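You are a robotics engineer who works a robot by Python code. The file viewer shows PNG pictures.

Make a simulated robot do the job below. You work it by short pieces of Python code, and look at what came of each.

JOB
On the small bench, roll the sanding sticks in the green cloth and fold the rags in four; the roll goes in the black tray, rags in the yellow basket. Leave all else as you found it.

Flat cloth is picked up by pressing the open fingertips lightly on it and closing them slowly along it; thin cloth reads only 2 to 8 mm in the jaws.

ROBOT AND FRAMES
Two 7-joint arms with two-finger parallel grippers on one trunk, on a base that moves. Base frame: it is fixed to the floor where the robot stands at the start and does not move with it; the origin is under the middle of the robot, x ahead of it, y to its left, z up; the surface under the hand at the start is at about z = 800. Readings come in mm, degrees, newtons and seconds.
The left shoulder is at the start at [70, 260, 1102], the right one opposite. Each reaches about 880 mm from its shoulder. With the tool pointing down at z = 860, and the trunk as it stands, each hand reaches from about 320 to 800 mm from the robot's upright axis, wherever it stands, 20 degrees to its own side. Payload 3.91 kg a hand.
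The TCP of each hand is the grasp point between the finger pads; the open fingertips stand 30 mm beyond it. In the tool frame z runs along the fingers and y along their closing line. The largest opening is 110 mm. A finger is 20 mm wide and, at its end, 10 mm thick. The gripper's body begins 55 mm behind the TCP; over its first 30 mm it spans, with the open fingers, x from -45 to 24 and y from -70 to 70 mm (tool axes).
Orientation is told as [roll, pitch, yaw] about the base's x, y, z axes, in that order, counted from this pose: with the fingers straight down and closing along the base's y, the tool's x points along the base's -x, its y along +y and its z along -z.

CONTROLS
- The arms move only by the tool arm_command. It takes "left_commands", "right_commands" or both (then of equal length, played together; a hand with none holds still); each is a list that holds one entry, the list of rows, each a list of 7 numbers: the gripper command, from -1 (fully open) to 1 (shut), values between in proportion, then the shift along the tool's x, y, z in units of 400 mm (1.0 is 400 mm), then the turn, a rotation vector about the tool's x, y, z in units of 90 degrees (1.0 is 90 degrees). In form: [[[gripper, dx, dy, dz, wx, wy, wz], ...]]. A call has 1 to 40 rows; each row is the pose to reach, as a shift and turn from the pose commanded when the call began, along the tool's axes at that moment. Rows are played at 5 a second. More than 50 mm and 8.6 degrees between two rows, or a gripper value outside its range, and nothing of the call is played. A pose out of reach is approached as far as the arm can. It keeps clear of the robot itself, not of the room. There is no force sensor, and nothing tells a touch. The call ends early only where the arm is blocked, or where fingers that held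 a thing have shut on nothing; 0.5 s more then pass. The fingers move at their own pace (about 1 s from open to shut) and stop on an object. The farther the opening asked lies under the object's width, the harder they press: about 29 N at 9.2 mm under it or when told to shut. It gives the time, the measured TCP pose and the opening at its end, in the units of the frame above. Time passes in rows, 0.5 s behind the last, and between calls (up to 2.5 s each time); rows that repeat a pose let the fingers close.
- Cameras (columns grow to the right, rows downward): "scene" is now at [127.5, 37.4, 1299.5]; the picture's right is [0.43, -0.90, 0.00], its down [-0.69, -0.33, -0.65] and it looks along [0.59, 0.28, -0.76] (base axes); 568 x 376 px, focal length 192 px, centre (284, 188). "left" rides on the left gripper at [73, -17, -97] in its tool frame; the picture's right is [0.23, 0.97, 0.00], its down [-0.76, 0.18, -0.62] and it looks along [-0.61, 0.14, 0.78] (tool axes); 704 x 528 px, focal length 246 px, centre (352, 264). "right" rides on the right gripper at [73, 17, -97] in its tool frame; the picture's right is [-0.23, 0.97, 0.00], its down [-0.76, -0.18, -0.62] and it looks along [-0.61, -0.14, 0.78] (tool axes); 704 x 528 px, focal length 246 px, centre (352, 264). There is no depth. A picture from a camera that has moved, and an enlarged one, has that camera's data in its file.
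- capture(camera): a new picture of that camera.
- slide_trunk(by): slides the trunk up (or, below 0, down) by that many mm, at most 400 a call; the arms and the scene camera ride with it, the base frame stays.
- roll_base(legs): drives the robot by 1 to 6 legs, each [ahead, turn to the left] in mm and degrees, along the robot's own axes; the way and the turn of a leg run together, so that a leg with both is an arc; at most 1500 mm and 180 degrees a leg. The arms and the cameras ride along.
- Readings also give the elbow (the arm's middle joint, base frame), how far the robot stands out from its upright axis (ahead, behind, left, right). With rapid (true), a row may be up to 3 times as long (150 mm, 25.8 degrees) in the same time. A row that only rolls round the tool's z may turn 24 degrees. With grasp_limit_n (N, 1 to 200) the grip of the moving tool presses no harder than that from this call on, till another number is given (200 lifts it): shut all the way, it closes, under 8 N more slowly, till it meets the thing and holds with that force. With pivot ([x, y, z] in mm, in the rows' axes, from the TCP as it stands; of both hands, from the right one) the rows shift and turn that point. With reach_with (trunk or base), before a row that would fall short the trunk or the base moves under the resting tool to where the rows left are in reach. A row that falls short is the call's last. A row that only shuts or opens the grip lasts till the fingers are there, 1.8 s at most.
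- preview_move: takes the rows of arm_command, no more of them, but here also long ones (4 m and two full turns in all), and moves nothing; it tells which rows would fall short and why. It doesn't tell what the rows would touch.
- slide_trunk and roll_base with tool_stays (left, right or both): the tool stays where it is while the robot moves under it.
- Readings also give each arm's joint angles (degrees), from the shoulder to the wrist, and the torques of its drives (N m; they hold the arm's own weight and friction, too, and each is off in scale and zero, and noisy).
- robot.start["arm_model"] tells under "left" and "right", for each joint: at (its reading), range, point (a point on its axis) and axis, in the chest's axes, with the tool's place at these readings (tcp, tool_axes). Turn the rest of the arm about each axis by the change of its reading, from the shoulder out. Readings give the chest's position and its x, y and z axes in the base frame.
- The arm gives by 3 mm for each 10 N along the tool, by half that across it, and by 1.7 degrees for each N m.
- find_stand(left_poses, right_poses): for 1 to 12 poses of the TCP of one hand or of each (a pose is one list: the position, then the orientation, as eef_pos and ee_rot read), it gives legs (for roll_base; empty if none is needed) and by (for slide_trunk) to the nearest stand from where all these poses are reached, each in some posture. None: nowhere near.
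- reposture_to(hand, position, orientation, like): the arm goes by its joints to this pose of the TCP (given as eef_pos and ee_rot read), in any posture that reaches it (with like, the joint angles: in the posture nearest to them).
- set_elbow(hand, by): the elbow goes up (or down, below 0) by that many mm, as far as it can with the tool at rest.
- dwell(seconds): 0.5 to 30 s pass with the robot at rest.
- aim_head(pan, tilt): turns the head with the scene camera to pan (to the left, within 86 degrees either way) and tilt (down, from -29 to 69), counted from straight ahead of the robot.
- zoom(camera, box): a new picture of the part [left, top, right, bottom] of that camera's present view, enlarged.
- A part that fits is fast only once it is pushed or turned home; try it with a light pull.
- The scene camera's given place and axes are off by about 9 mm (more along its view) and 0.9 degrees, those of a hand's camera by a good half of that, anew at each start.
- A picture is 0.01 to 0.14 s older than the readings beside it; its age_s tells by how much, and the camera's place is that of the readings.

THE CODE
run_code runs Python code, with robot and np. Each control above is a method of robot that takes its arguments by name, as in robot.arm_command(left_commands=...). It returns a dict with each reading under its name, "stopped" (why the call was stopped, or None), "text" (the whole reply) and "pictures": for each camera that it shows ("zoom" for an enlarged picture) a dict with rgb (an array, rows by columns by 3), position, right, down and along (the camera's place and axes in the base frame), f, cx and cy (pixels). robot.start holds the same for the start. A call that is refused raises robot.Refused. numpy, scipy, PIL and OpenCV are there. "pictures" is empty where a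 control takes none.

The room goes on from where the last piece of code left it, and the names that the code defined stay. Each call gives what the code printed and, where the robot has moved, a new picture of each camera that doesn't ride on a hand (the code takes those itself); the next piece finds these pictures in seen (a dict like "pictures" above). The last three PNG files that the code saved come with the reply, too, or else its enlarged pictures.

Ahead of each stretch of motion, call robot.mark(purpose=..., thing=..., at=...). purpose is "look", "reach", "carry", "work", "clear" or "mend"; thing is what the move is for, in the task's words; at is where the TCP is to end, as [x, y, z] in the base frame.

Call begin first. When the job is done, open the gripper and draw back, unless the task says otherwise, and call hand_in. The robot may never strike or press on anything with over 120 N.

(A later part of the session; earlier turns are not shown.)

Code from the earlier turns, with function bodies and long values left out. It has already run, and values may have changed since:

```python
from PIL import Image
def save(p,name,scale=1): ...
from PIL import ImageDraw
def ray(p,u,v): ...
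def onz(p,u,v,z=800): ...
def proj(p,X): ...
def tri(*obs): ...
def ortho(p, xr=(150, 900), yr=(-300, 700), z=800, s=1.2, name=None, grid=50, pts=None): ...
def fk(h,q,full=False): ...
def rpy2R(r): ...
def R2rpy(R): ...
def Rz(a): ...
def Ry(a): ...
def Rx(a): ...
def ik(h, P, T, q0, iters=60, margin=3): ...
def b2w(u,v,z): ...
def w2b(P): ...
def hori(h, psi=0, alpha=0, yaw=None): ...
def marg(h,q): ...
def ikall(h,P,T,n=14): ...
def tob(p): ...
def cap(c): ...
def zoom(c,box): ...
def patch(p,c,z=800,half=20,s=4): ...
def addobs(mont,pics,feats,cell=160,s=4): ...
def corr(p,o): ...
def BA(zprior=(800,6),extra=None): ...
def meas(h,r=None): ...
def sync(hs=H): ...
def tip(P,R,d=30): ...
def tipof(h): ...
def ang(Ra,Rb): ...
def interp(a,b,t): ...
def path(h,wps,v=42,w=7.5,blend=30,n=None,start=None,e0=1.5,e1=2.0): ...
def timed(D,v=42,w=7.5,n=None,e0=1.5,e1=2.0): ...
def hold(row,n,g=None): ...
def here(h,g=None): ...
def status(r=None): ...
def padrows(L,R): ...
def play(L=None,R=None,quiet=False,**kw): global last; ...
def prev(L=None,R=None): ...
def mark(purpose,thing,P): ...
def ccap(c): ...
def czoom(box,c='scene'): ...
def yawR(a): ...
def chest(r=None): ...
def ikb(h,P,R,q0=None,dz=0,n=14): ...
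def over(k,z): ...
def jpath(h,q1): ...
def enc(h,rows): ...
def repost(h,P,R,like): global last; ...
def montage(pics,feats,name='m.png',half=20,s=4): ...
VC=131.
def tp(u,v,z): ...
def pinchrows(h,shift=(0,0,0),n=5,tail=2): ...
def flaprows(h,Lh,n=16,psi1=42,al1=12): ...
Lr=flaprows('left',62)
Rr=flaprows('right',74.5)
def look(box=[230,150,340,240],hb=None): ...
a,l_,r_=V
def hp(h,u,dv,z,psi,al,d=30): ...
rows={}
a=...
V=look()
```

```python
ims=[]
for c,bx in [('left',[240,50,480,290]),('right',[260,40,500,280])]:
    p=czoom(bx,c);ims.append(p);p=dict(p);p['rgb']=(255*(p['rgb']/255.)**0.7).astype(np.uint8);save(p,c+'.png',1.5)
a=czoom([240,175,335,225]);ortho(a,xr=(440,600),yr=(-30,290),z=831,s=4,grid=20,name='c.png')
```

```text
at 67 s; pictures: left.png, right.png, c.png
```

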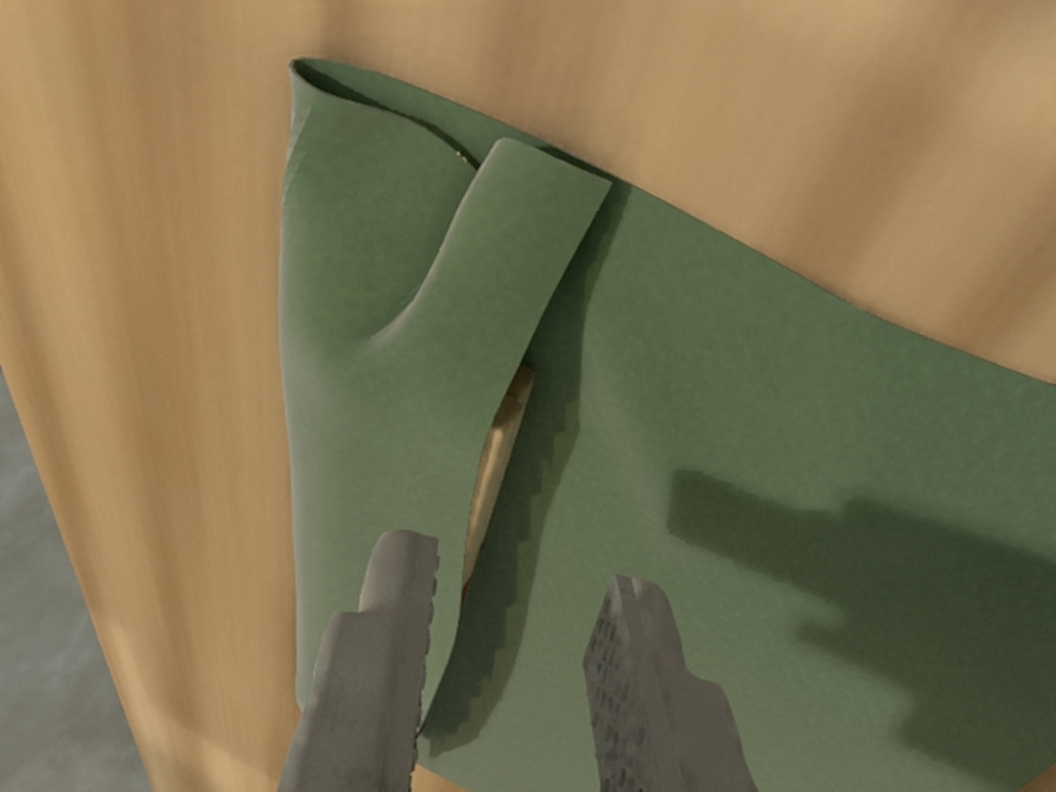

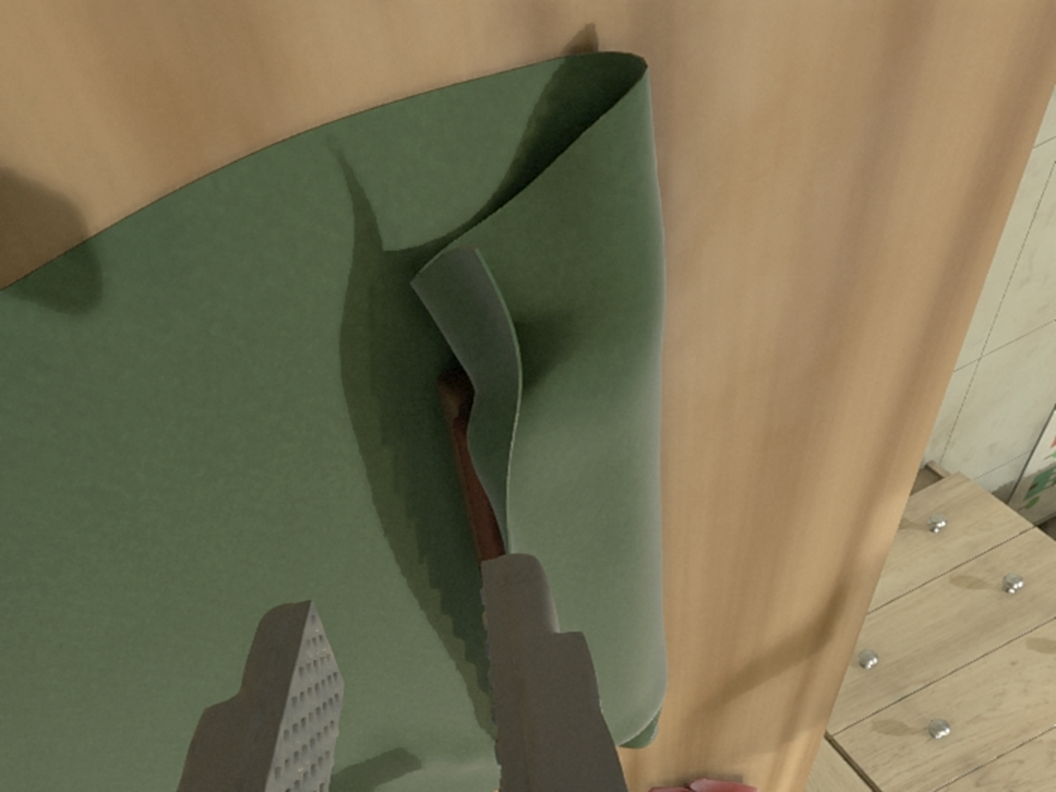

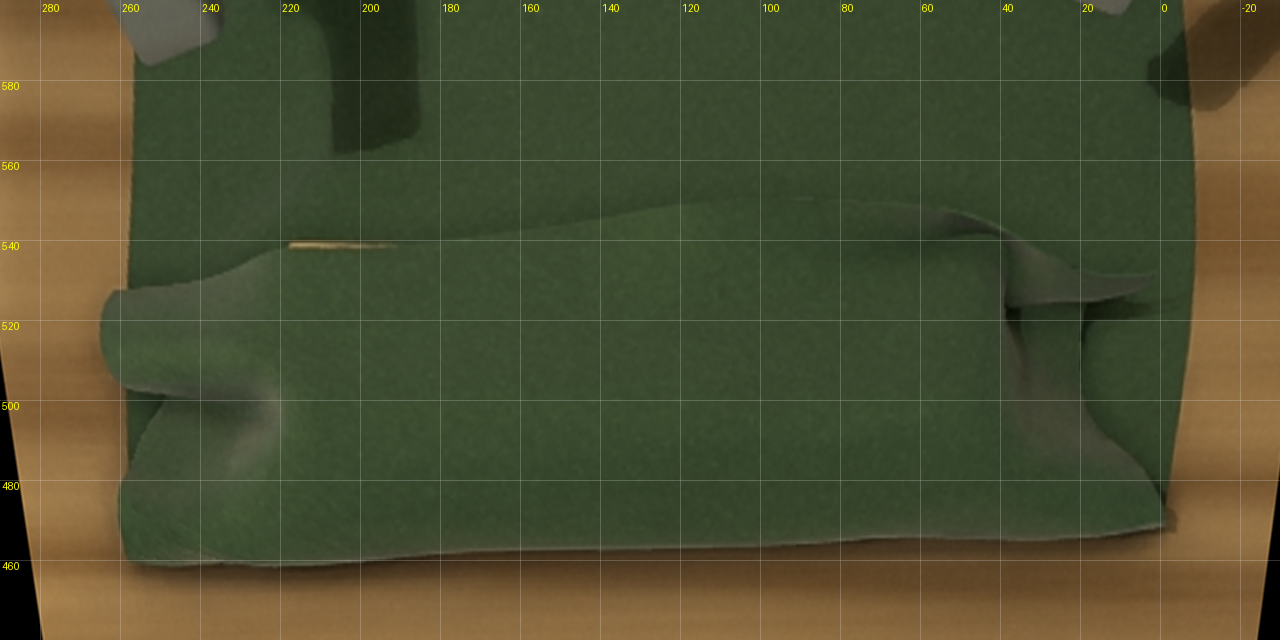

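```python
lz,rz=ims
for nm,p,x,y in [('L top far corner',lz,494,428),('L top end bottom',lz,519,398),('L low far corner',lz,533,372),('L top edge mid',lz,466,570),('R corner',rz,440,378),('R2',rz,452,425),('R3',rz,482,560),('R4',rz,503,555)]:
    print(nm,[onz(p,x/1.5,y/1.5,z).round(1).tolist() for z in (801.5,816,830.5)])
p=czoom([320,145,380,205],'left');p['rgb']=(255*(p['rgb']/255.)**0.6).astype(np.uint8);save(p,'left.png',1.2);lz2=p
p=czoom([325,130,395,200],'right');p['rgb']=(255*(p['rgb']/255.)**0.5).astype(np.uint8);save(p,'right.png',1.2);rz2=p
```

```text
L top far corner [[529.3, 192.7, 801.5], [533.1, 204.9, 816.0], [536.8, 217.2, 830.5]]
L top end bottom [[533.9, 205.6, 801.5], [537.3, 216.8, 816.0], [540.7, 228.0, 830.5]]
L low far corner [[535.6, 214.7, 801.5], [538.8, 225.2, 816.0], [542.1, 235.7, 830.5]]
L top edge mid [[532.7, 132.3, 801.5], [536.2, 149.3, 816.0], [539.7, 166.3, 830.5]]
R corner [[532.4, 46.8, 801.5], [536.6, 36.6, 816.0], [540.9, 26.3, 830.5]]
R2 [[532.2, 61.8, 801.5], [536.5, 50.4, 816.0], [540.7, 39.0, 830.5]]
R3 [[532.9, 115.7, 801.5], [537.1, 100.1, 816.0], [541.3, 84.4, 830.5]]
R4 [[525.4, 118.1, 801.5], [530.2, 102.3, 816.0], [535.0, 86.5, 830.5]]
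at 67 s; pictures: left.png, right.png
```

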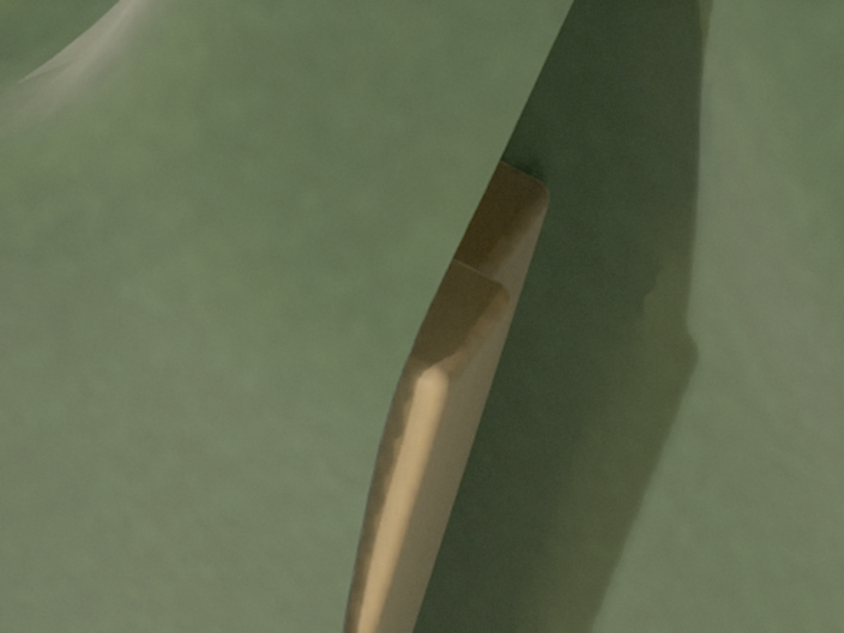

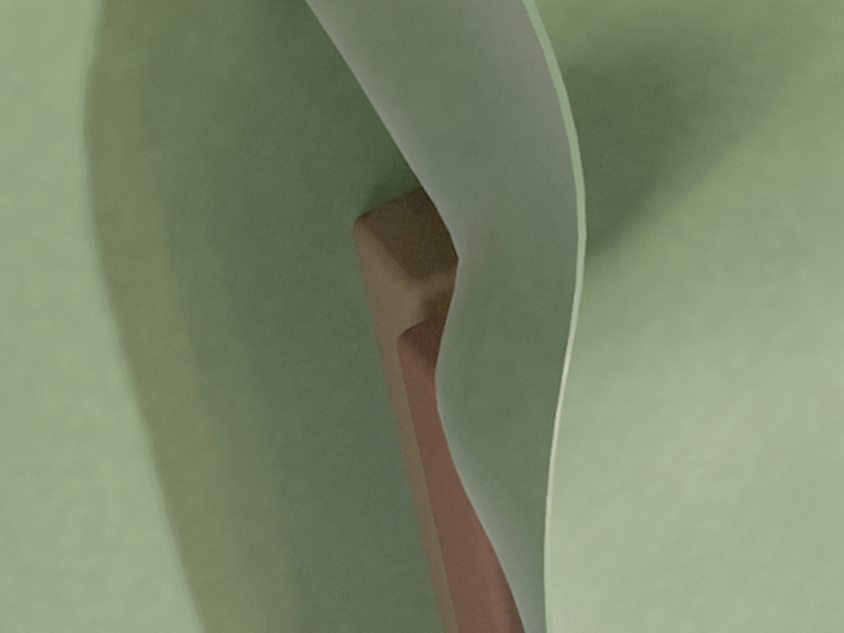

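```python
AL=30
def gp(h,psi,dep,back=0,C=(515,841),dv=45,al=None):
    al=AL if al is None else al
    s=1 if h=='left' else -1;R=hori(h,psi,al);n=Ry(psi)@np.array([0,0,-1.])
    return tip(np.array([C[0],VC+s*dv,C[1]])+n*dep-R[:,2]*back,R),R
def arc(h,p0,p1,dep,g,back=0,C0=(515,841),C1=None,**k):
    C1=C1 or C0
    return [(*gp(h,p0+(p1-p0)*t,dep,back,np.array(C0)+(np.array(C1)-np.array(C0))*t,**k),g) for t in np.linspace(0,1,31)]
Rr=path('right',[(*gp('right',0,8,55,C=(502,816)),76),(*gp('right',0,8,0,C=(502,816)),None)],blend=20,v=25,e1=3)
Lr=path('left',[(*gp('left',-20,12,85),48),(*gp('left',-45,12,60),None)],blend=25)
# whole cycle, preview only
R2=Rr+timed(arc('right',0,45,8,0,C0=(502,816),C1=(515,841)))
L2_=Lr+hold(Lr[-1],len(R2)-len(Lr))+path('left',[(*gp('left',-45,12),None)],start=Lr[-1])
R2+=hold(R2[-1],len(L2_)-len(R2));R2+=path('right',[(*gp('right',45,8,60),None)],start=R2[-1])
L2_+=hold(L2_[-1],len(R2)-len(L2_))+timed(arc('left',-45,45,12,0));R2+=timed(arc('right',45,-45,8,0,back=60))
R2+=path('right',[(*gp('right',-45,8),None)],start=R2[-1])
prev(L2_,R2)
for psi,bk in [(-45,0),(-45,60),(45,0),(45,60)]:
    r_=ikb('left',*gp('left',psi,10,bk));print(psi,bk,[(round(m),q.round().astype(int).tolist()) for m,q in r_[:2]])
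```

```text
42 rows: every row is in reach
-45 0 [(19, [12, 16, -27, 125, -57, -61, -3]), (18, [23, 28, -47, 126, -40, -59, 2])]
-45 60 [(7, [63, 41, -102, 137, -7, -63, 19]), (7, [59, 42, -97, 137, -13, -63, 20])]
45 0 [(19, [81, 12, -108, 64, -65, 53, 67]), (19, [81, 12, -108, 64, -65, 53, 67])]
45 60 [(19, [92, 11, -128, 65, -42, 68, 80]), (7, [86, 7, -114, 51, -77, 64, 52])]
at 67 s; pictures: scene
```

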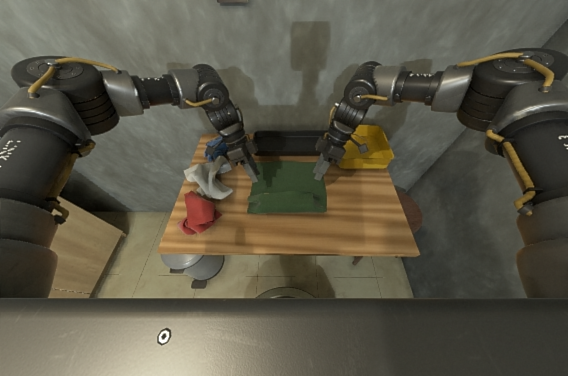

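```python
CC=(522,841)
Lr=path('left',[(*gp('left',-20,12,90,C=CC),50),(*gp('left',-45,12,75,C=CC),None)],blend=25)
Rr=path('right',[(*gp('right',0,8,55,C=(503,816)),76),(*gp('right',0,8,0,C=(503,816)),None)],blend=20,v=25,e1=3,n=len(Lr))
mark('reach','sanding sticks in the green cloth',Rr[-1][0])
play(Lr,Rr);V=look()
```

```text
NOTE ["left joints allow a turn about the tool's z of: [210.0, -150.0]", "right joints allow a turn about the tool's z of: [100.0, -260.0]"]
left tip [484.6 213.  878.4] dev [ 0.2 -0.4 -0. ] 0.3 gap 50.2 q [58, 43, -90, 139, -25, -62, 28] elb [ 363.  628. 1041.]
right tip [502.6  85.5 807.4] dev [-0.3 -0.5 -0.6] 0.3 gap 76.2 q [79, 29, -103, 110, -46, -8, 74] elb [ 464. -285. 1127.]
t 70.2 stopped None chest z 1200.0
at 70 s; pictures: scene, a.png, b.png
```

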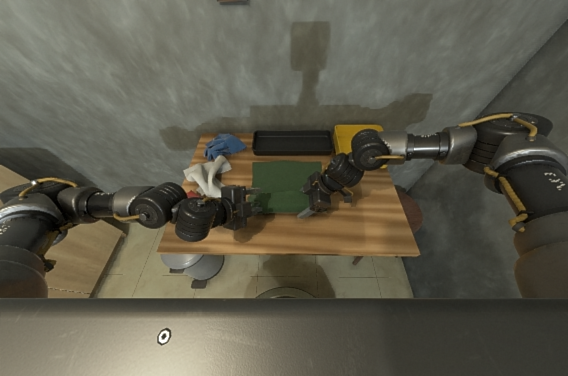

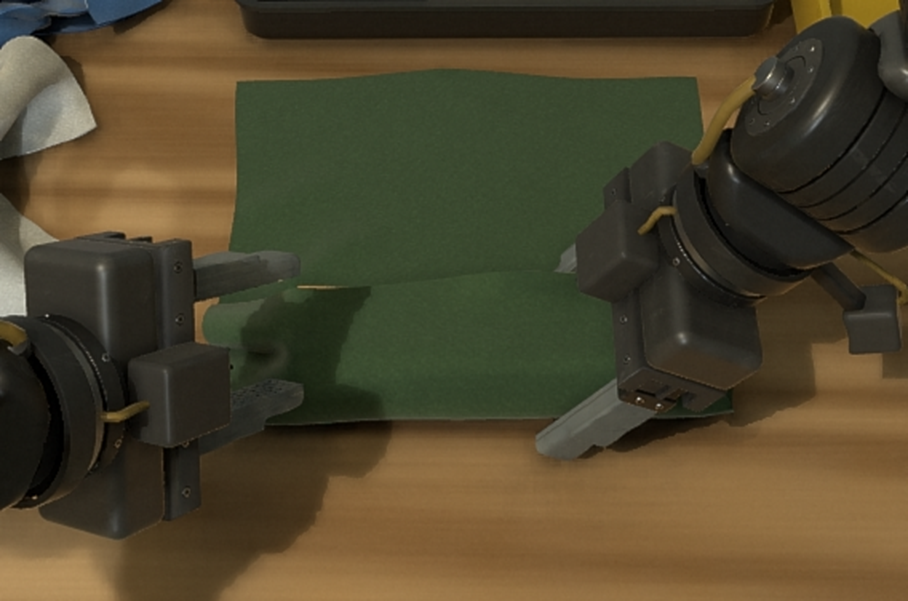

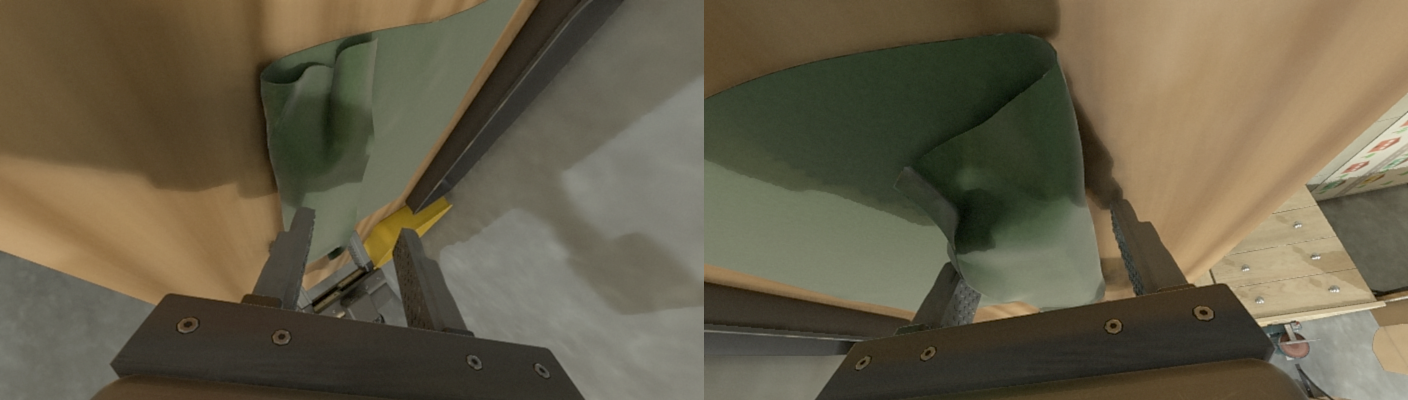

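```python
Rr=[(*gp('right',0,8,0,C=(u,816)),g) for u,g in [(505,68),(508,60),(511,52),(513,44),(514,36),(514,0),(514,0)]]
play(R=Rr);V=look()
```

```text
NOTE ["right joints allow a turn about the tool's z of: [100.0, -250.0]"]
left tip [483.9 212.9 878.9] dev [-0.6 -0.5  0.4] 0.3 gap 50.2 q [58, 43, -90, 139, -25, -62, 28] elb [ 363.  628. 1041.]
right tip [512.7  86.1 810.4] dev [-1.6 -0.1  2.3] 1.1 gap 40.3 q [79, 29, -103, 108, -46, -8, 74] elb [ 464. -285. 1128.]
t 72.9 stopped None chest z 1200.0
at 75 s; pictures: scene, a.png, b.png
```

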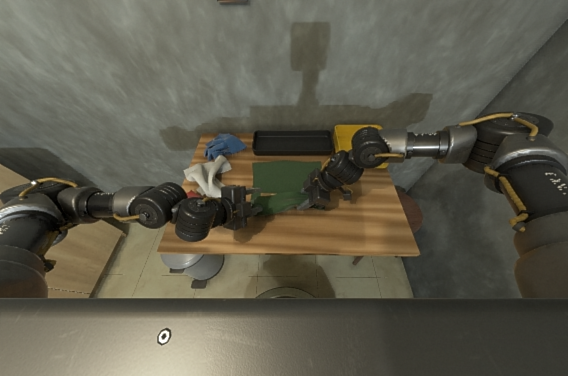

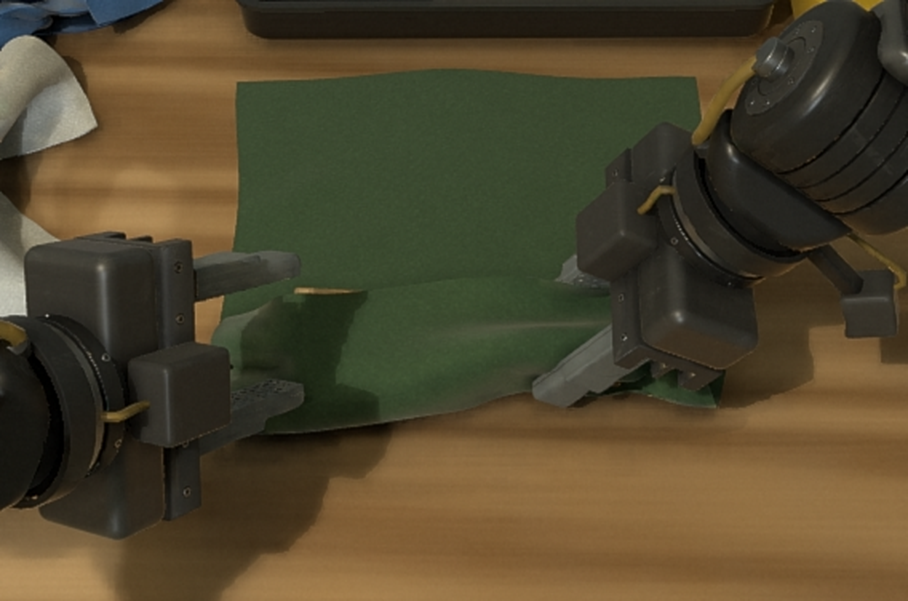

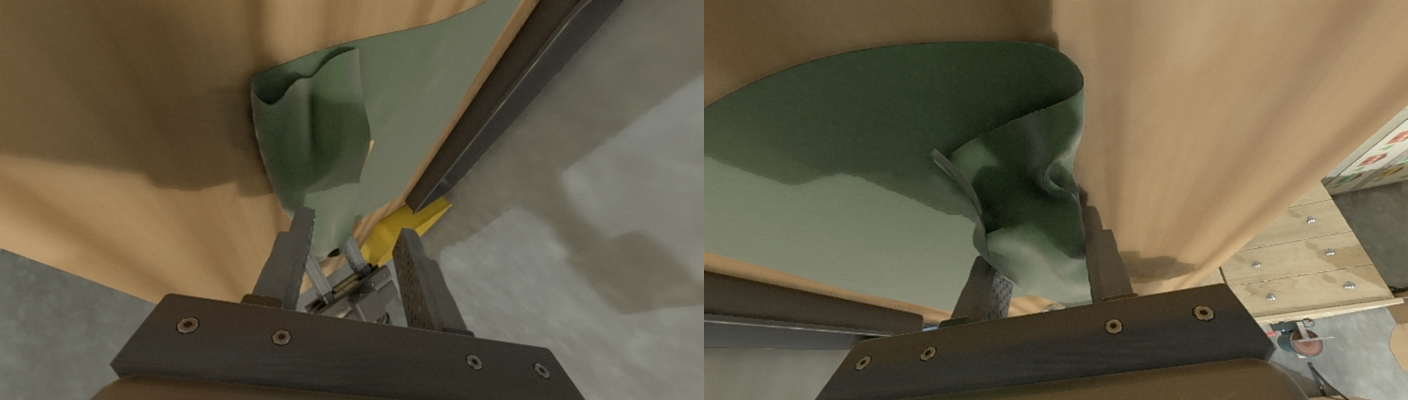

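```python
D=[(*gp('right',45*max(0,(t-.12)/.88),8,0,C=(514+8*t,816+25*np.sin(t*np.pi/2))),0) for t in np.linspace(0,1,31)]
Rr=timed(D,v=12,w=6)
mark('work','sanding sticks in the green cloth',Rr[-1][0])
play(R=Rr);V=look()
```

```text
NOTE ["right joints allow a turn about the tool's z of: [110.0, -280.0]"]
left tip [484.5 212.9 878.6] dev [ 0.1 -0.5  0.2] 0.3 gap 50.2 q [57, 43, -90, 139, -24, -62, 27] elb [ 360.  628. 1039.]
right tip [516.9  85.9 835. ] dev [ 0.5 -0.1 -0.3] 0.2 gap 39.5 q [81, 13, -109, 65, -63, 53, 69] elb [ 494. -183. 1136.]
t 77.6 stopped None chest z 1202.1
at 79 s; pictures: scene, a.png, b.png
```

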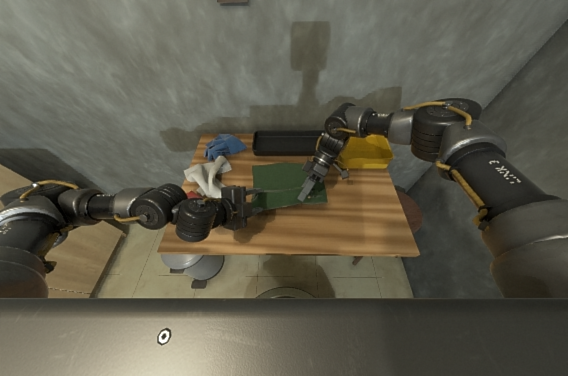

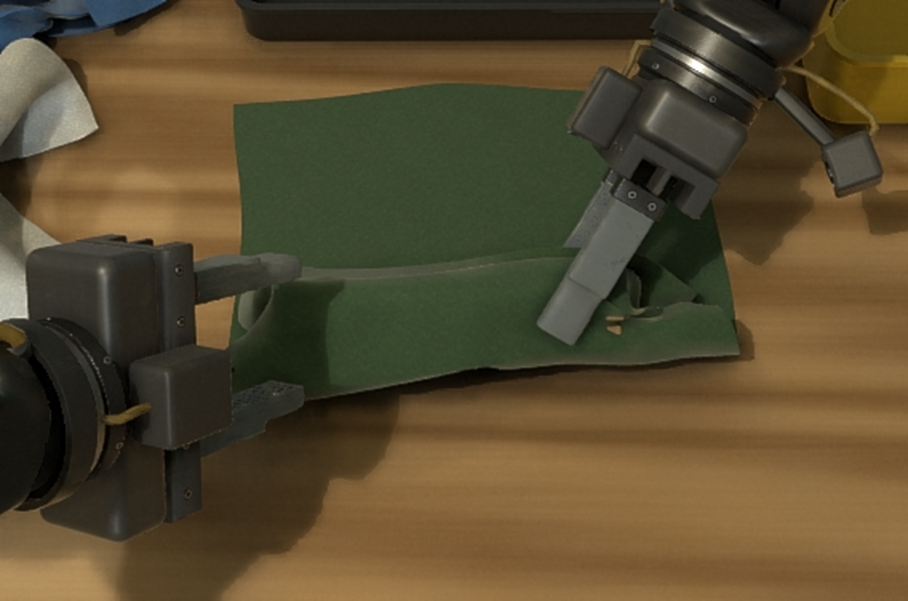

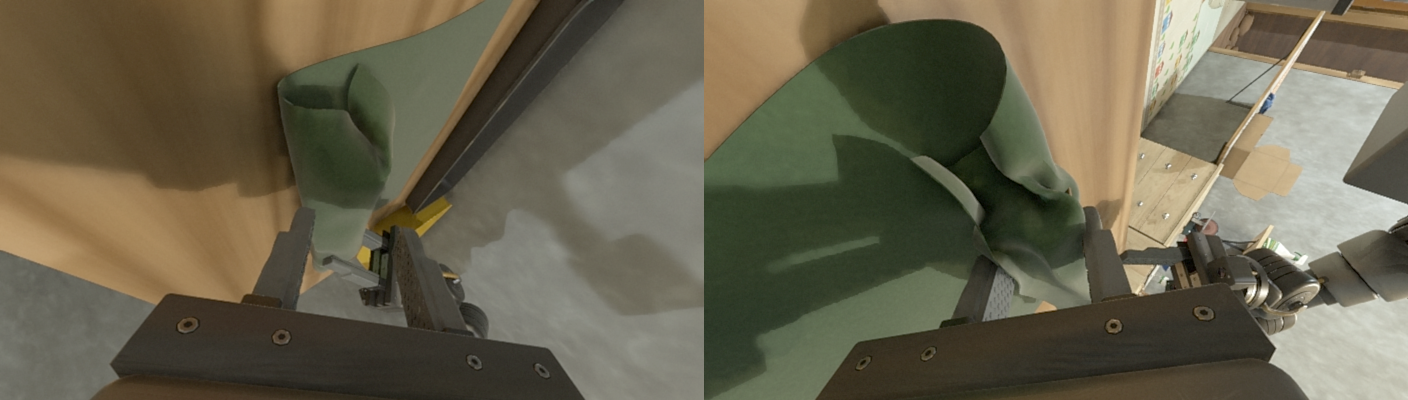

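```python
def gam(p,g=0.7): q=dict(p);q['rgb']=(255*(p['rgb']/255.)**g).astype(np.uint8);return q
a=czoom([245,175,335,225]);save(gam(a),'a.png',2)
lz=czoom([230,40,500,310],'left');save(gam(lz),'b.png',1.5)
rz=czoom([150,100,470,340],'right');save(gam(rz,.6),'c.png',1.5)
```

```text
at 84 s; pictures: a.png, b.png, c.png
```

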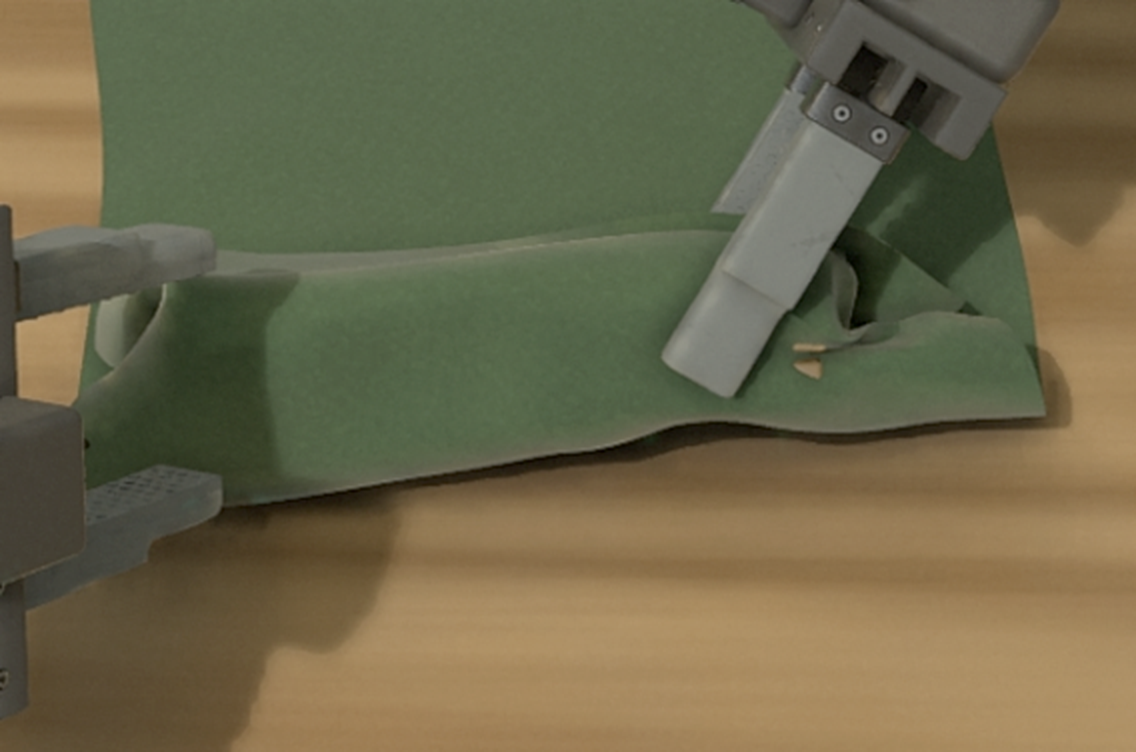

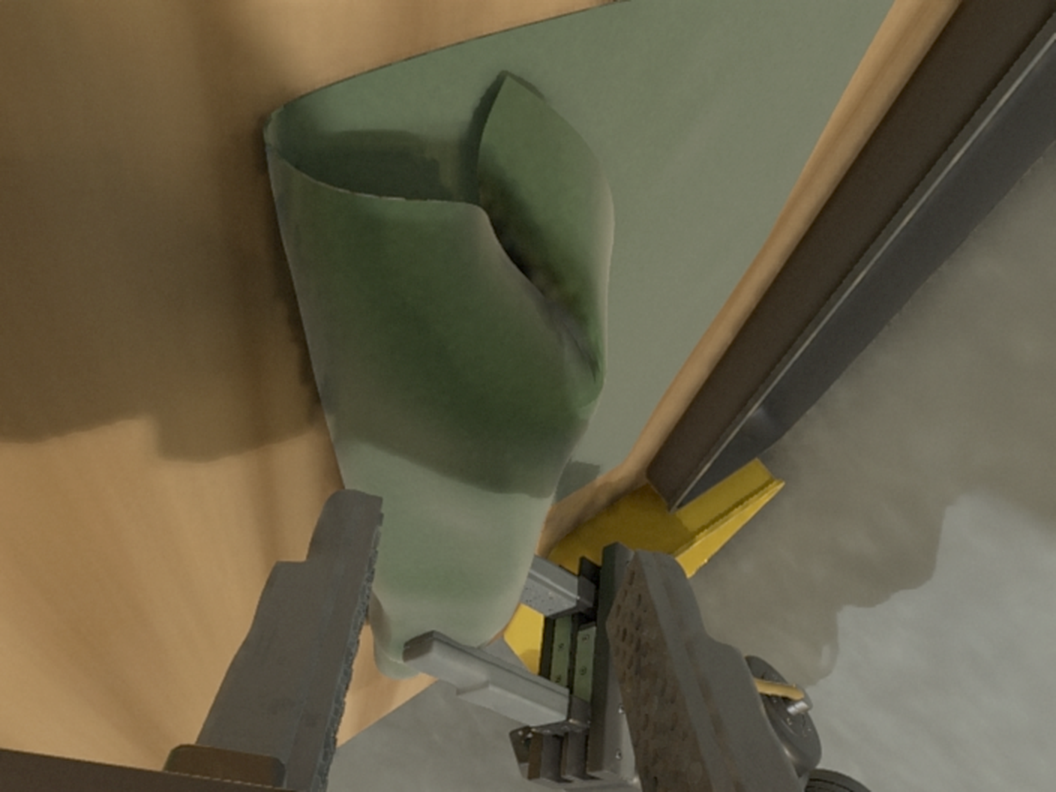

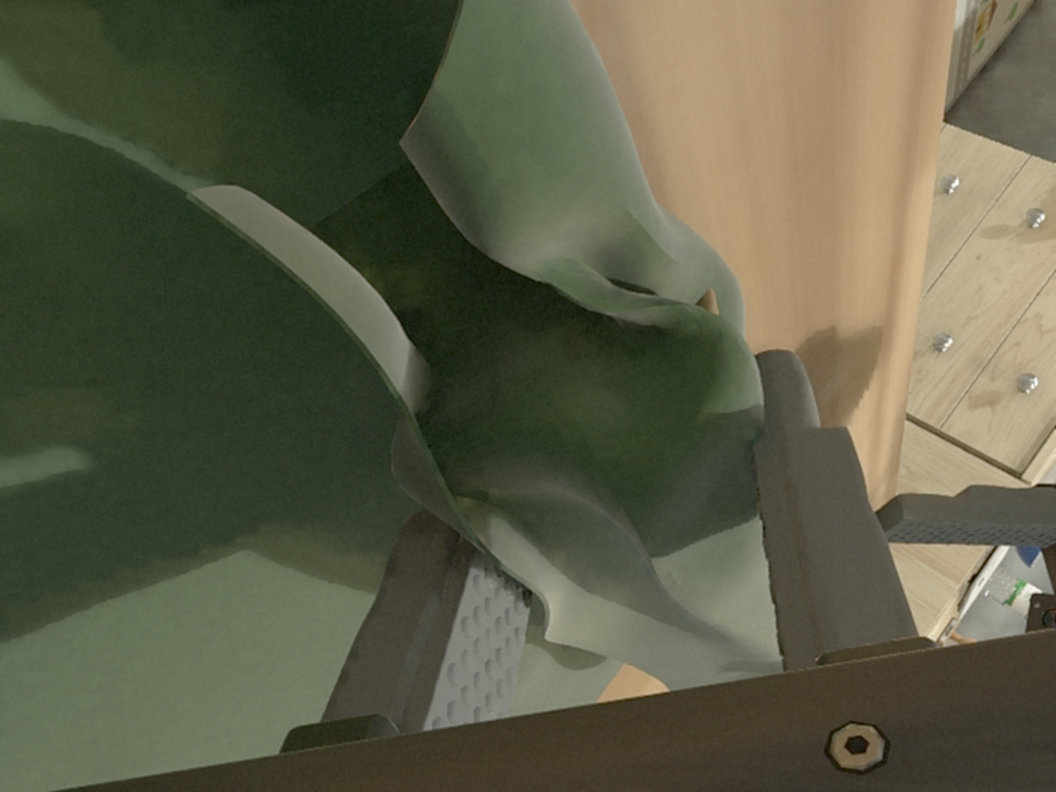

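```python
print(tri((a,170/2,283/2),(lz,598/1.5,385/1.5)))
print('right wood',tri((a,818/2,349/2),(rz,712/1.5,296/1.5)))
def box_edges(C,rot,a_=18.7,b_=14.5,l=85.5,vc=VC):
    M=Ry(rot);P={}
    for i in (-1,1):
        for j in (-1,1):
            for k in (-1,1): P[i,j,k]=np.array([C[0],vc,C[1]])+M@np.array([i*a_,j*l,k*b_])
    return [(P[x],P[y]) for x in P for y in P if x<y and sum(np.array(x)!=np.array(y))==1]
def overlay(p,segs,name=None,scale=1.5,g=.7):
    I=Image.fromarray(gam(p,g)['rgb']);I=I.resize((int(I.width*scale),int(I.height*scale)),Image.LANCZOS);D=ImageDraw.Draw(I)
    for A,Bq in segs: D.line([tuple(proj(p,A)*scale),tuple(proj(p,Bq)*scale)],fill=(255,0,255))
    if name:I.save(name)
    return I
E=box_edges((523,842),45)
overlay(a,E,'a.png',2);overlay(lz,E,'b.png',1.2);overlay(rz,E,'c.png',1.2)
```

```text
(array([522.88575701, 224.51940294, 860.44775061]), [np.float64(0.8), np.float64(0.8)])
right wood (array([506.86376189,  52.29844545, 851.69127811]), [np.float64(2.6), np.float64(2.6)])
at 84 s; pictures: a.png, b.png, c.png
```

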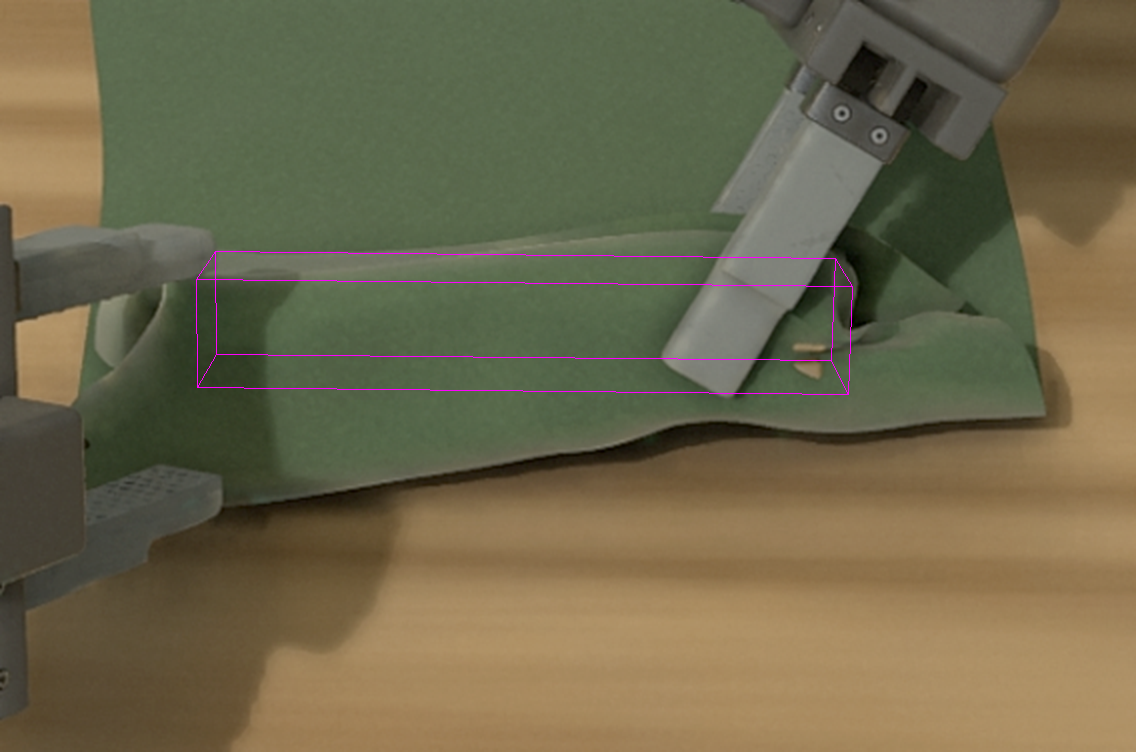

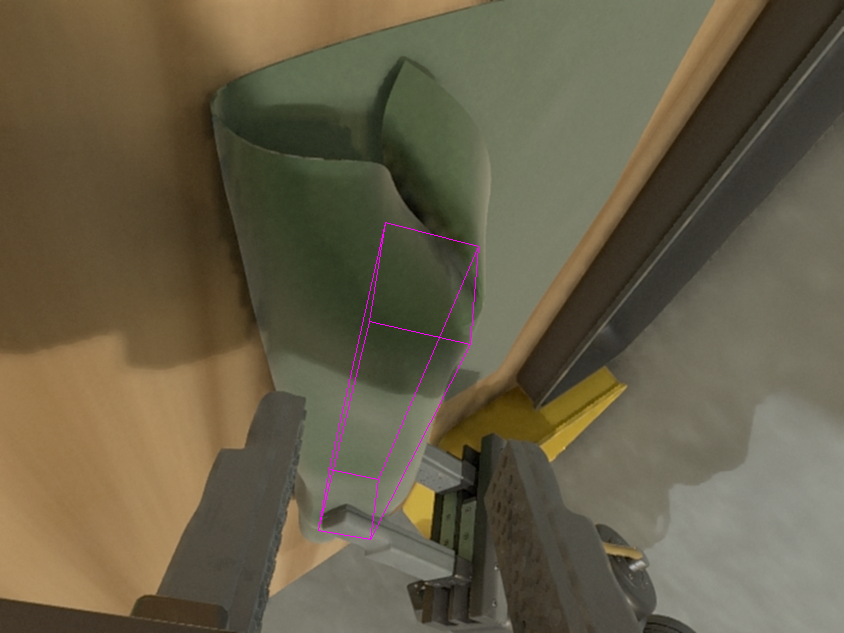

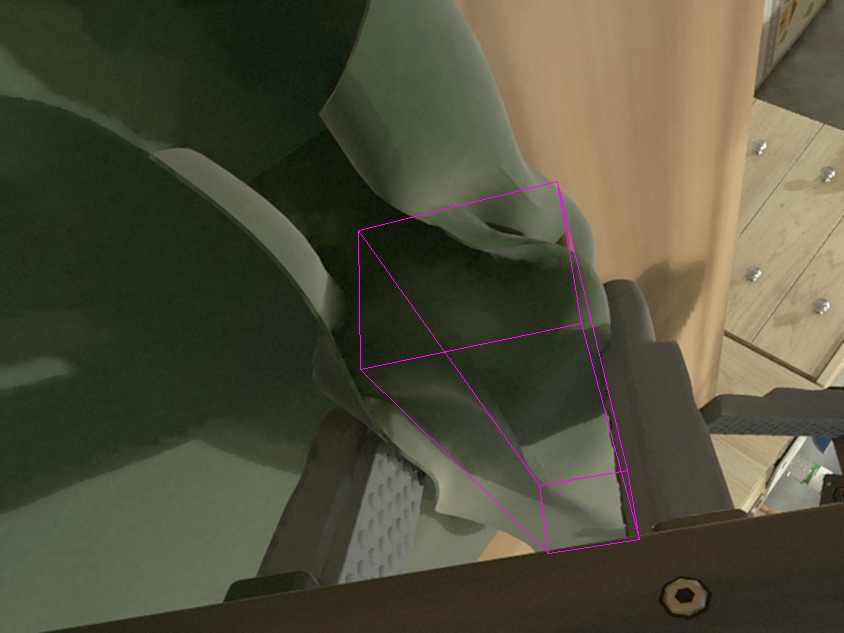

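```python
C1=(516,860)
Rr=path('right',[(*gp('right',45,8,0,C=C1),None)],n=4)
Lr=path('left',[(*gp('left',-45,12,55,C=C1,dv=48),88)],n=4)
Lr+=path('left',[(*gp('left',-45,12,0,C=C1,dv=48),88)],start=Lr[-1],v=20)
mark('reach','sanding sticks in the green cloth',Lr[-1][0])
prev(Lr,Rr);play(Lr,Rr);V=look()
```

```text
9 rows: every row is in reach
NOTE ["left joints allow a turn about the tool's z of: [200.0, -150.0]", "right joints allow a turn about the tool's z of: [110.0, -280.0]"]
left tip [524.8 178.6 852.3] dev [ 0.4 -0.2  0.8] 0.4 gap 88.2 q [56, 37, -90, 128, -19, -58, 22] elb [ 379.  596. 1022.]
right tip [510.5  85.5 853.4] dev [ 0.1 -0.5 -0.8] 0.3 gap 39.5 q [82, 16, -106, 70, -64, 51, 72] elb [ 493. -198. 1143.]
t 86.9 stopped None chest z 1201.4
at 89 s; pictures: scene, a.png, b.png
```

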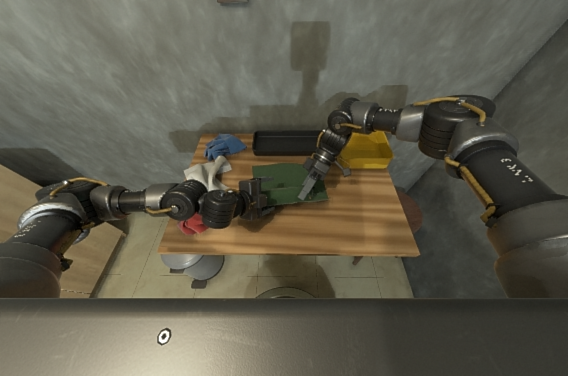

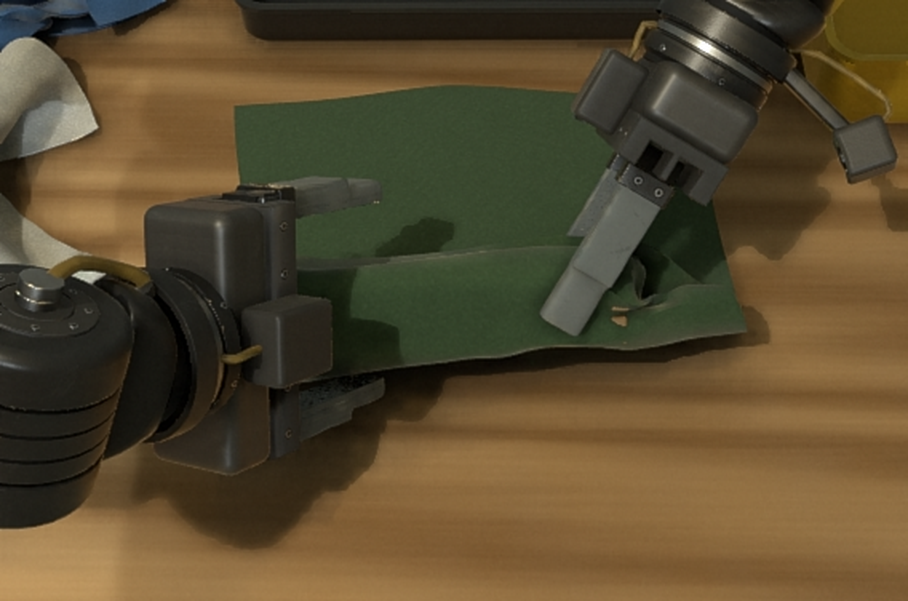

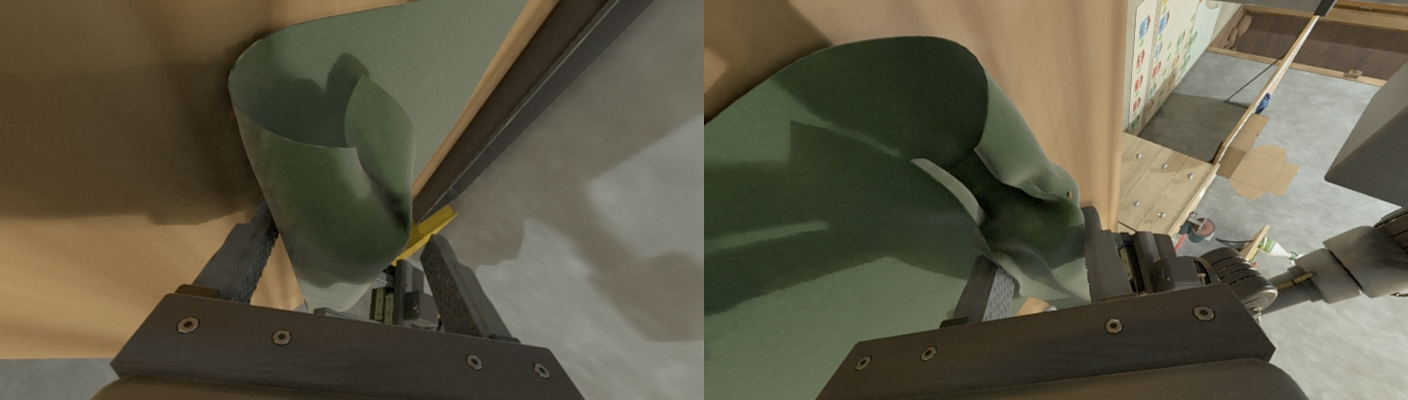

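```python
play(L=[here('left',g) for g in (72,56,42,30,0,0)]);V=look()
```

```text
NOTE ["left joints allow a turn about the tool's z of: [200.0, -150.0]"]
left tip [522.8 182.1 849.5] dev [-1.8  2.8 -1.9] 0.8 gap 32.2 q [56, 37, -90, 128, -19, -59, 22] elb [ 377.  596. 1020.]
right tip [512.6  83.1 856.3] dev [ 2.3 -2.8  2. ] 0.4 gap 39.8 q [83, 15, -106, 69, -65, 52, 71] elb [ 494. -196. 1146.]
t 94.1 stopped None chest z 1201.3
at 96 s; pictures: scene, a.png, b.png
```

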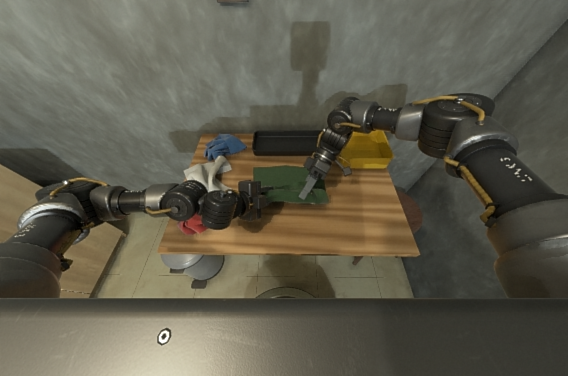

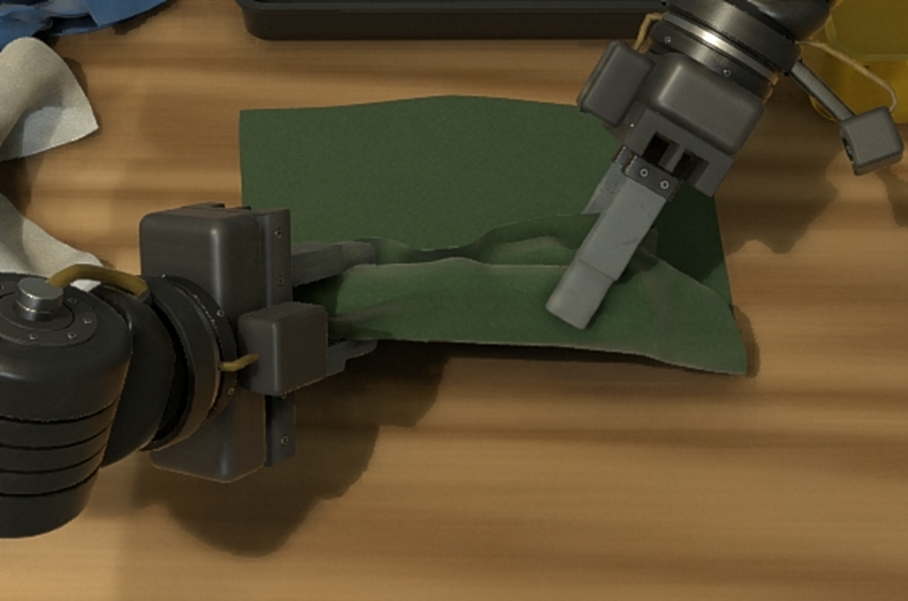

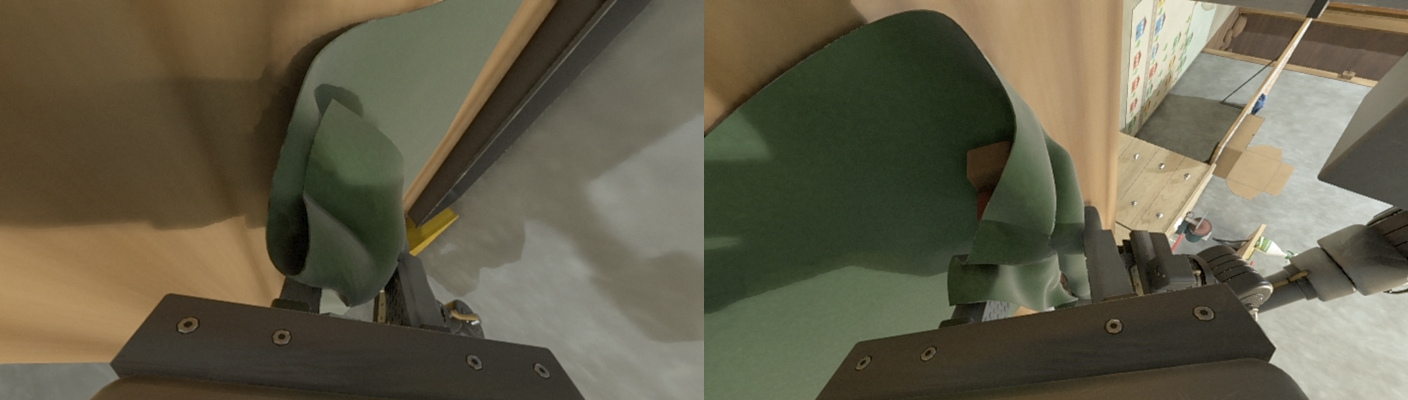

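```python
a=czoom([245,170,335,220]);save(gam(a),'a.png',2)
rz=czoom([170,80,470,330],'right');E=box_edges((515,858),45,vc=VC+5);overlay(rz,E,'c.png',1.5,.6)
lz=czoom([200,60,500,330],'left');overlay(lz,E,'b.png',1.2,.6)
```

```text
at 100 s; pictures: a.png, c.png, b.png
```

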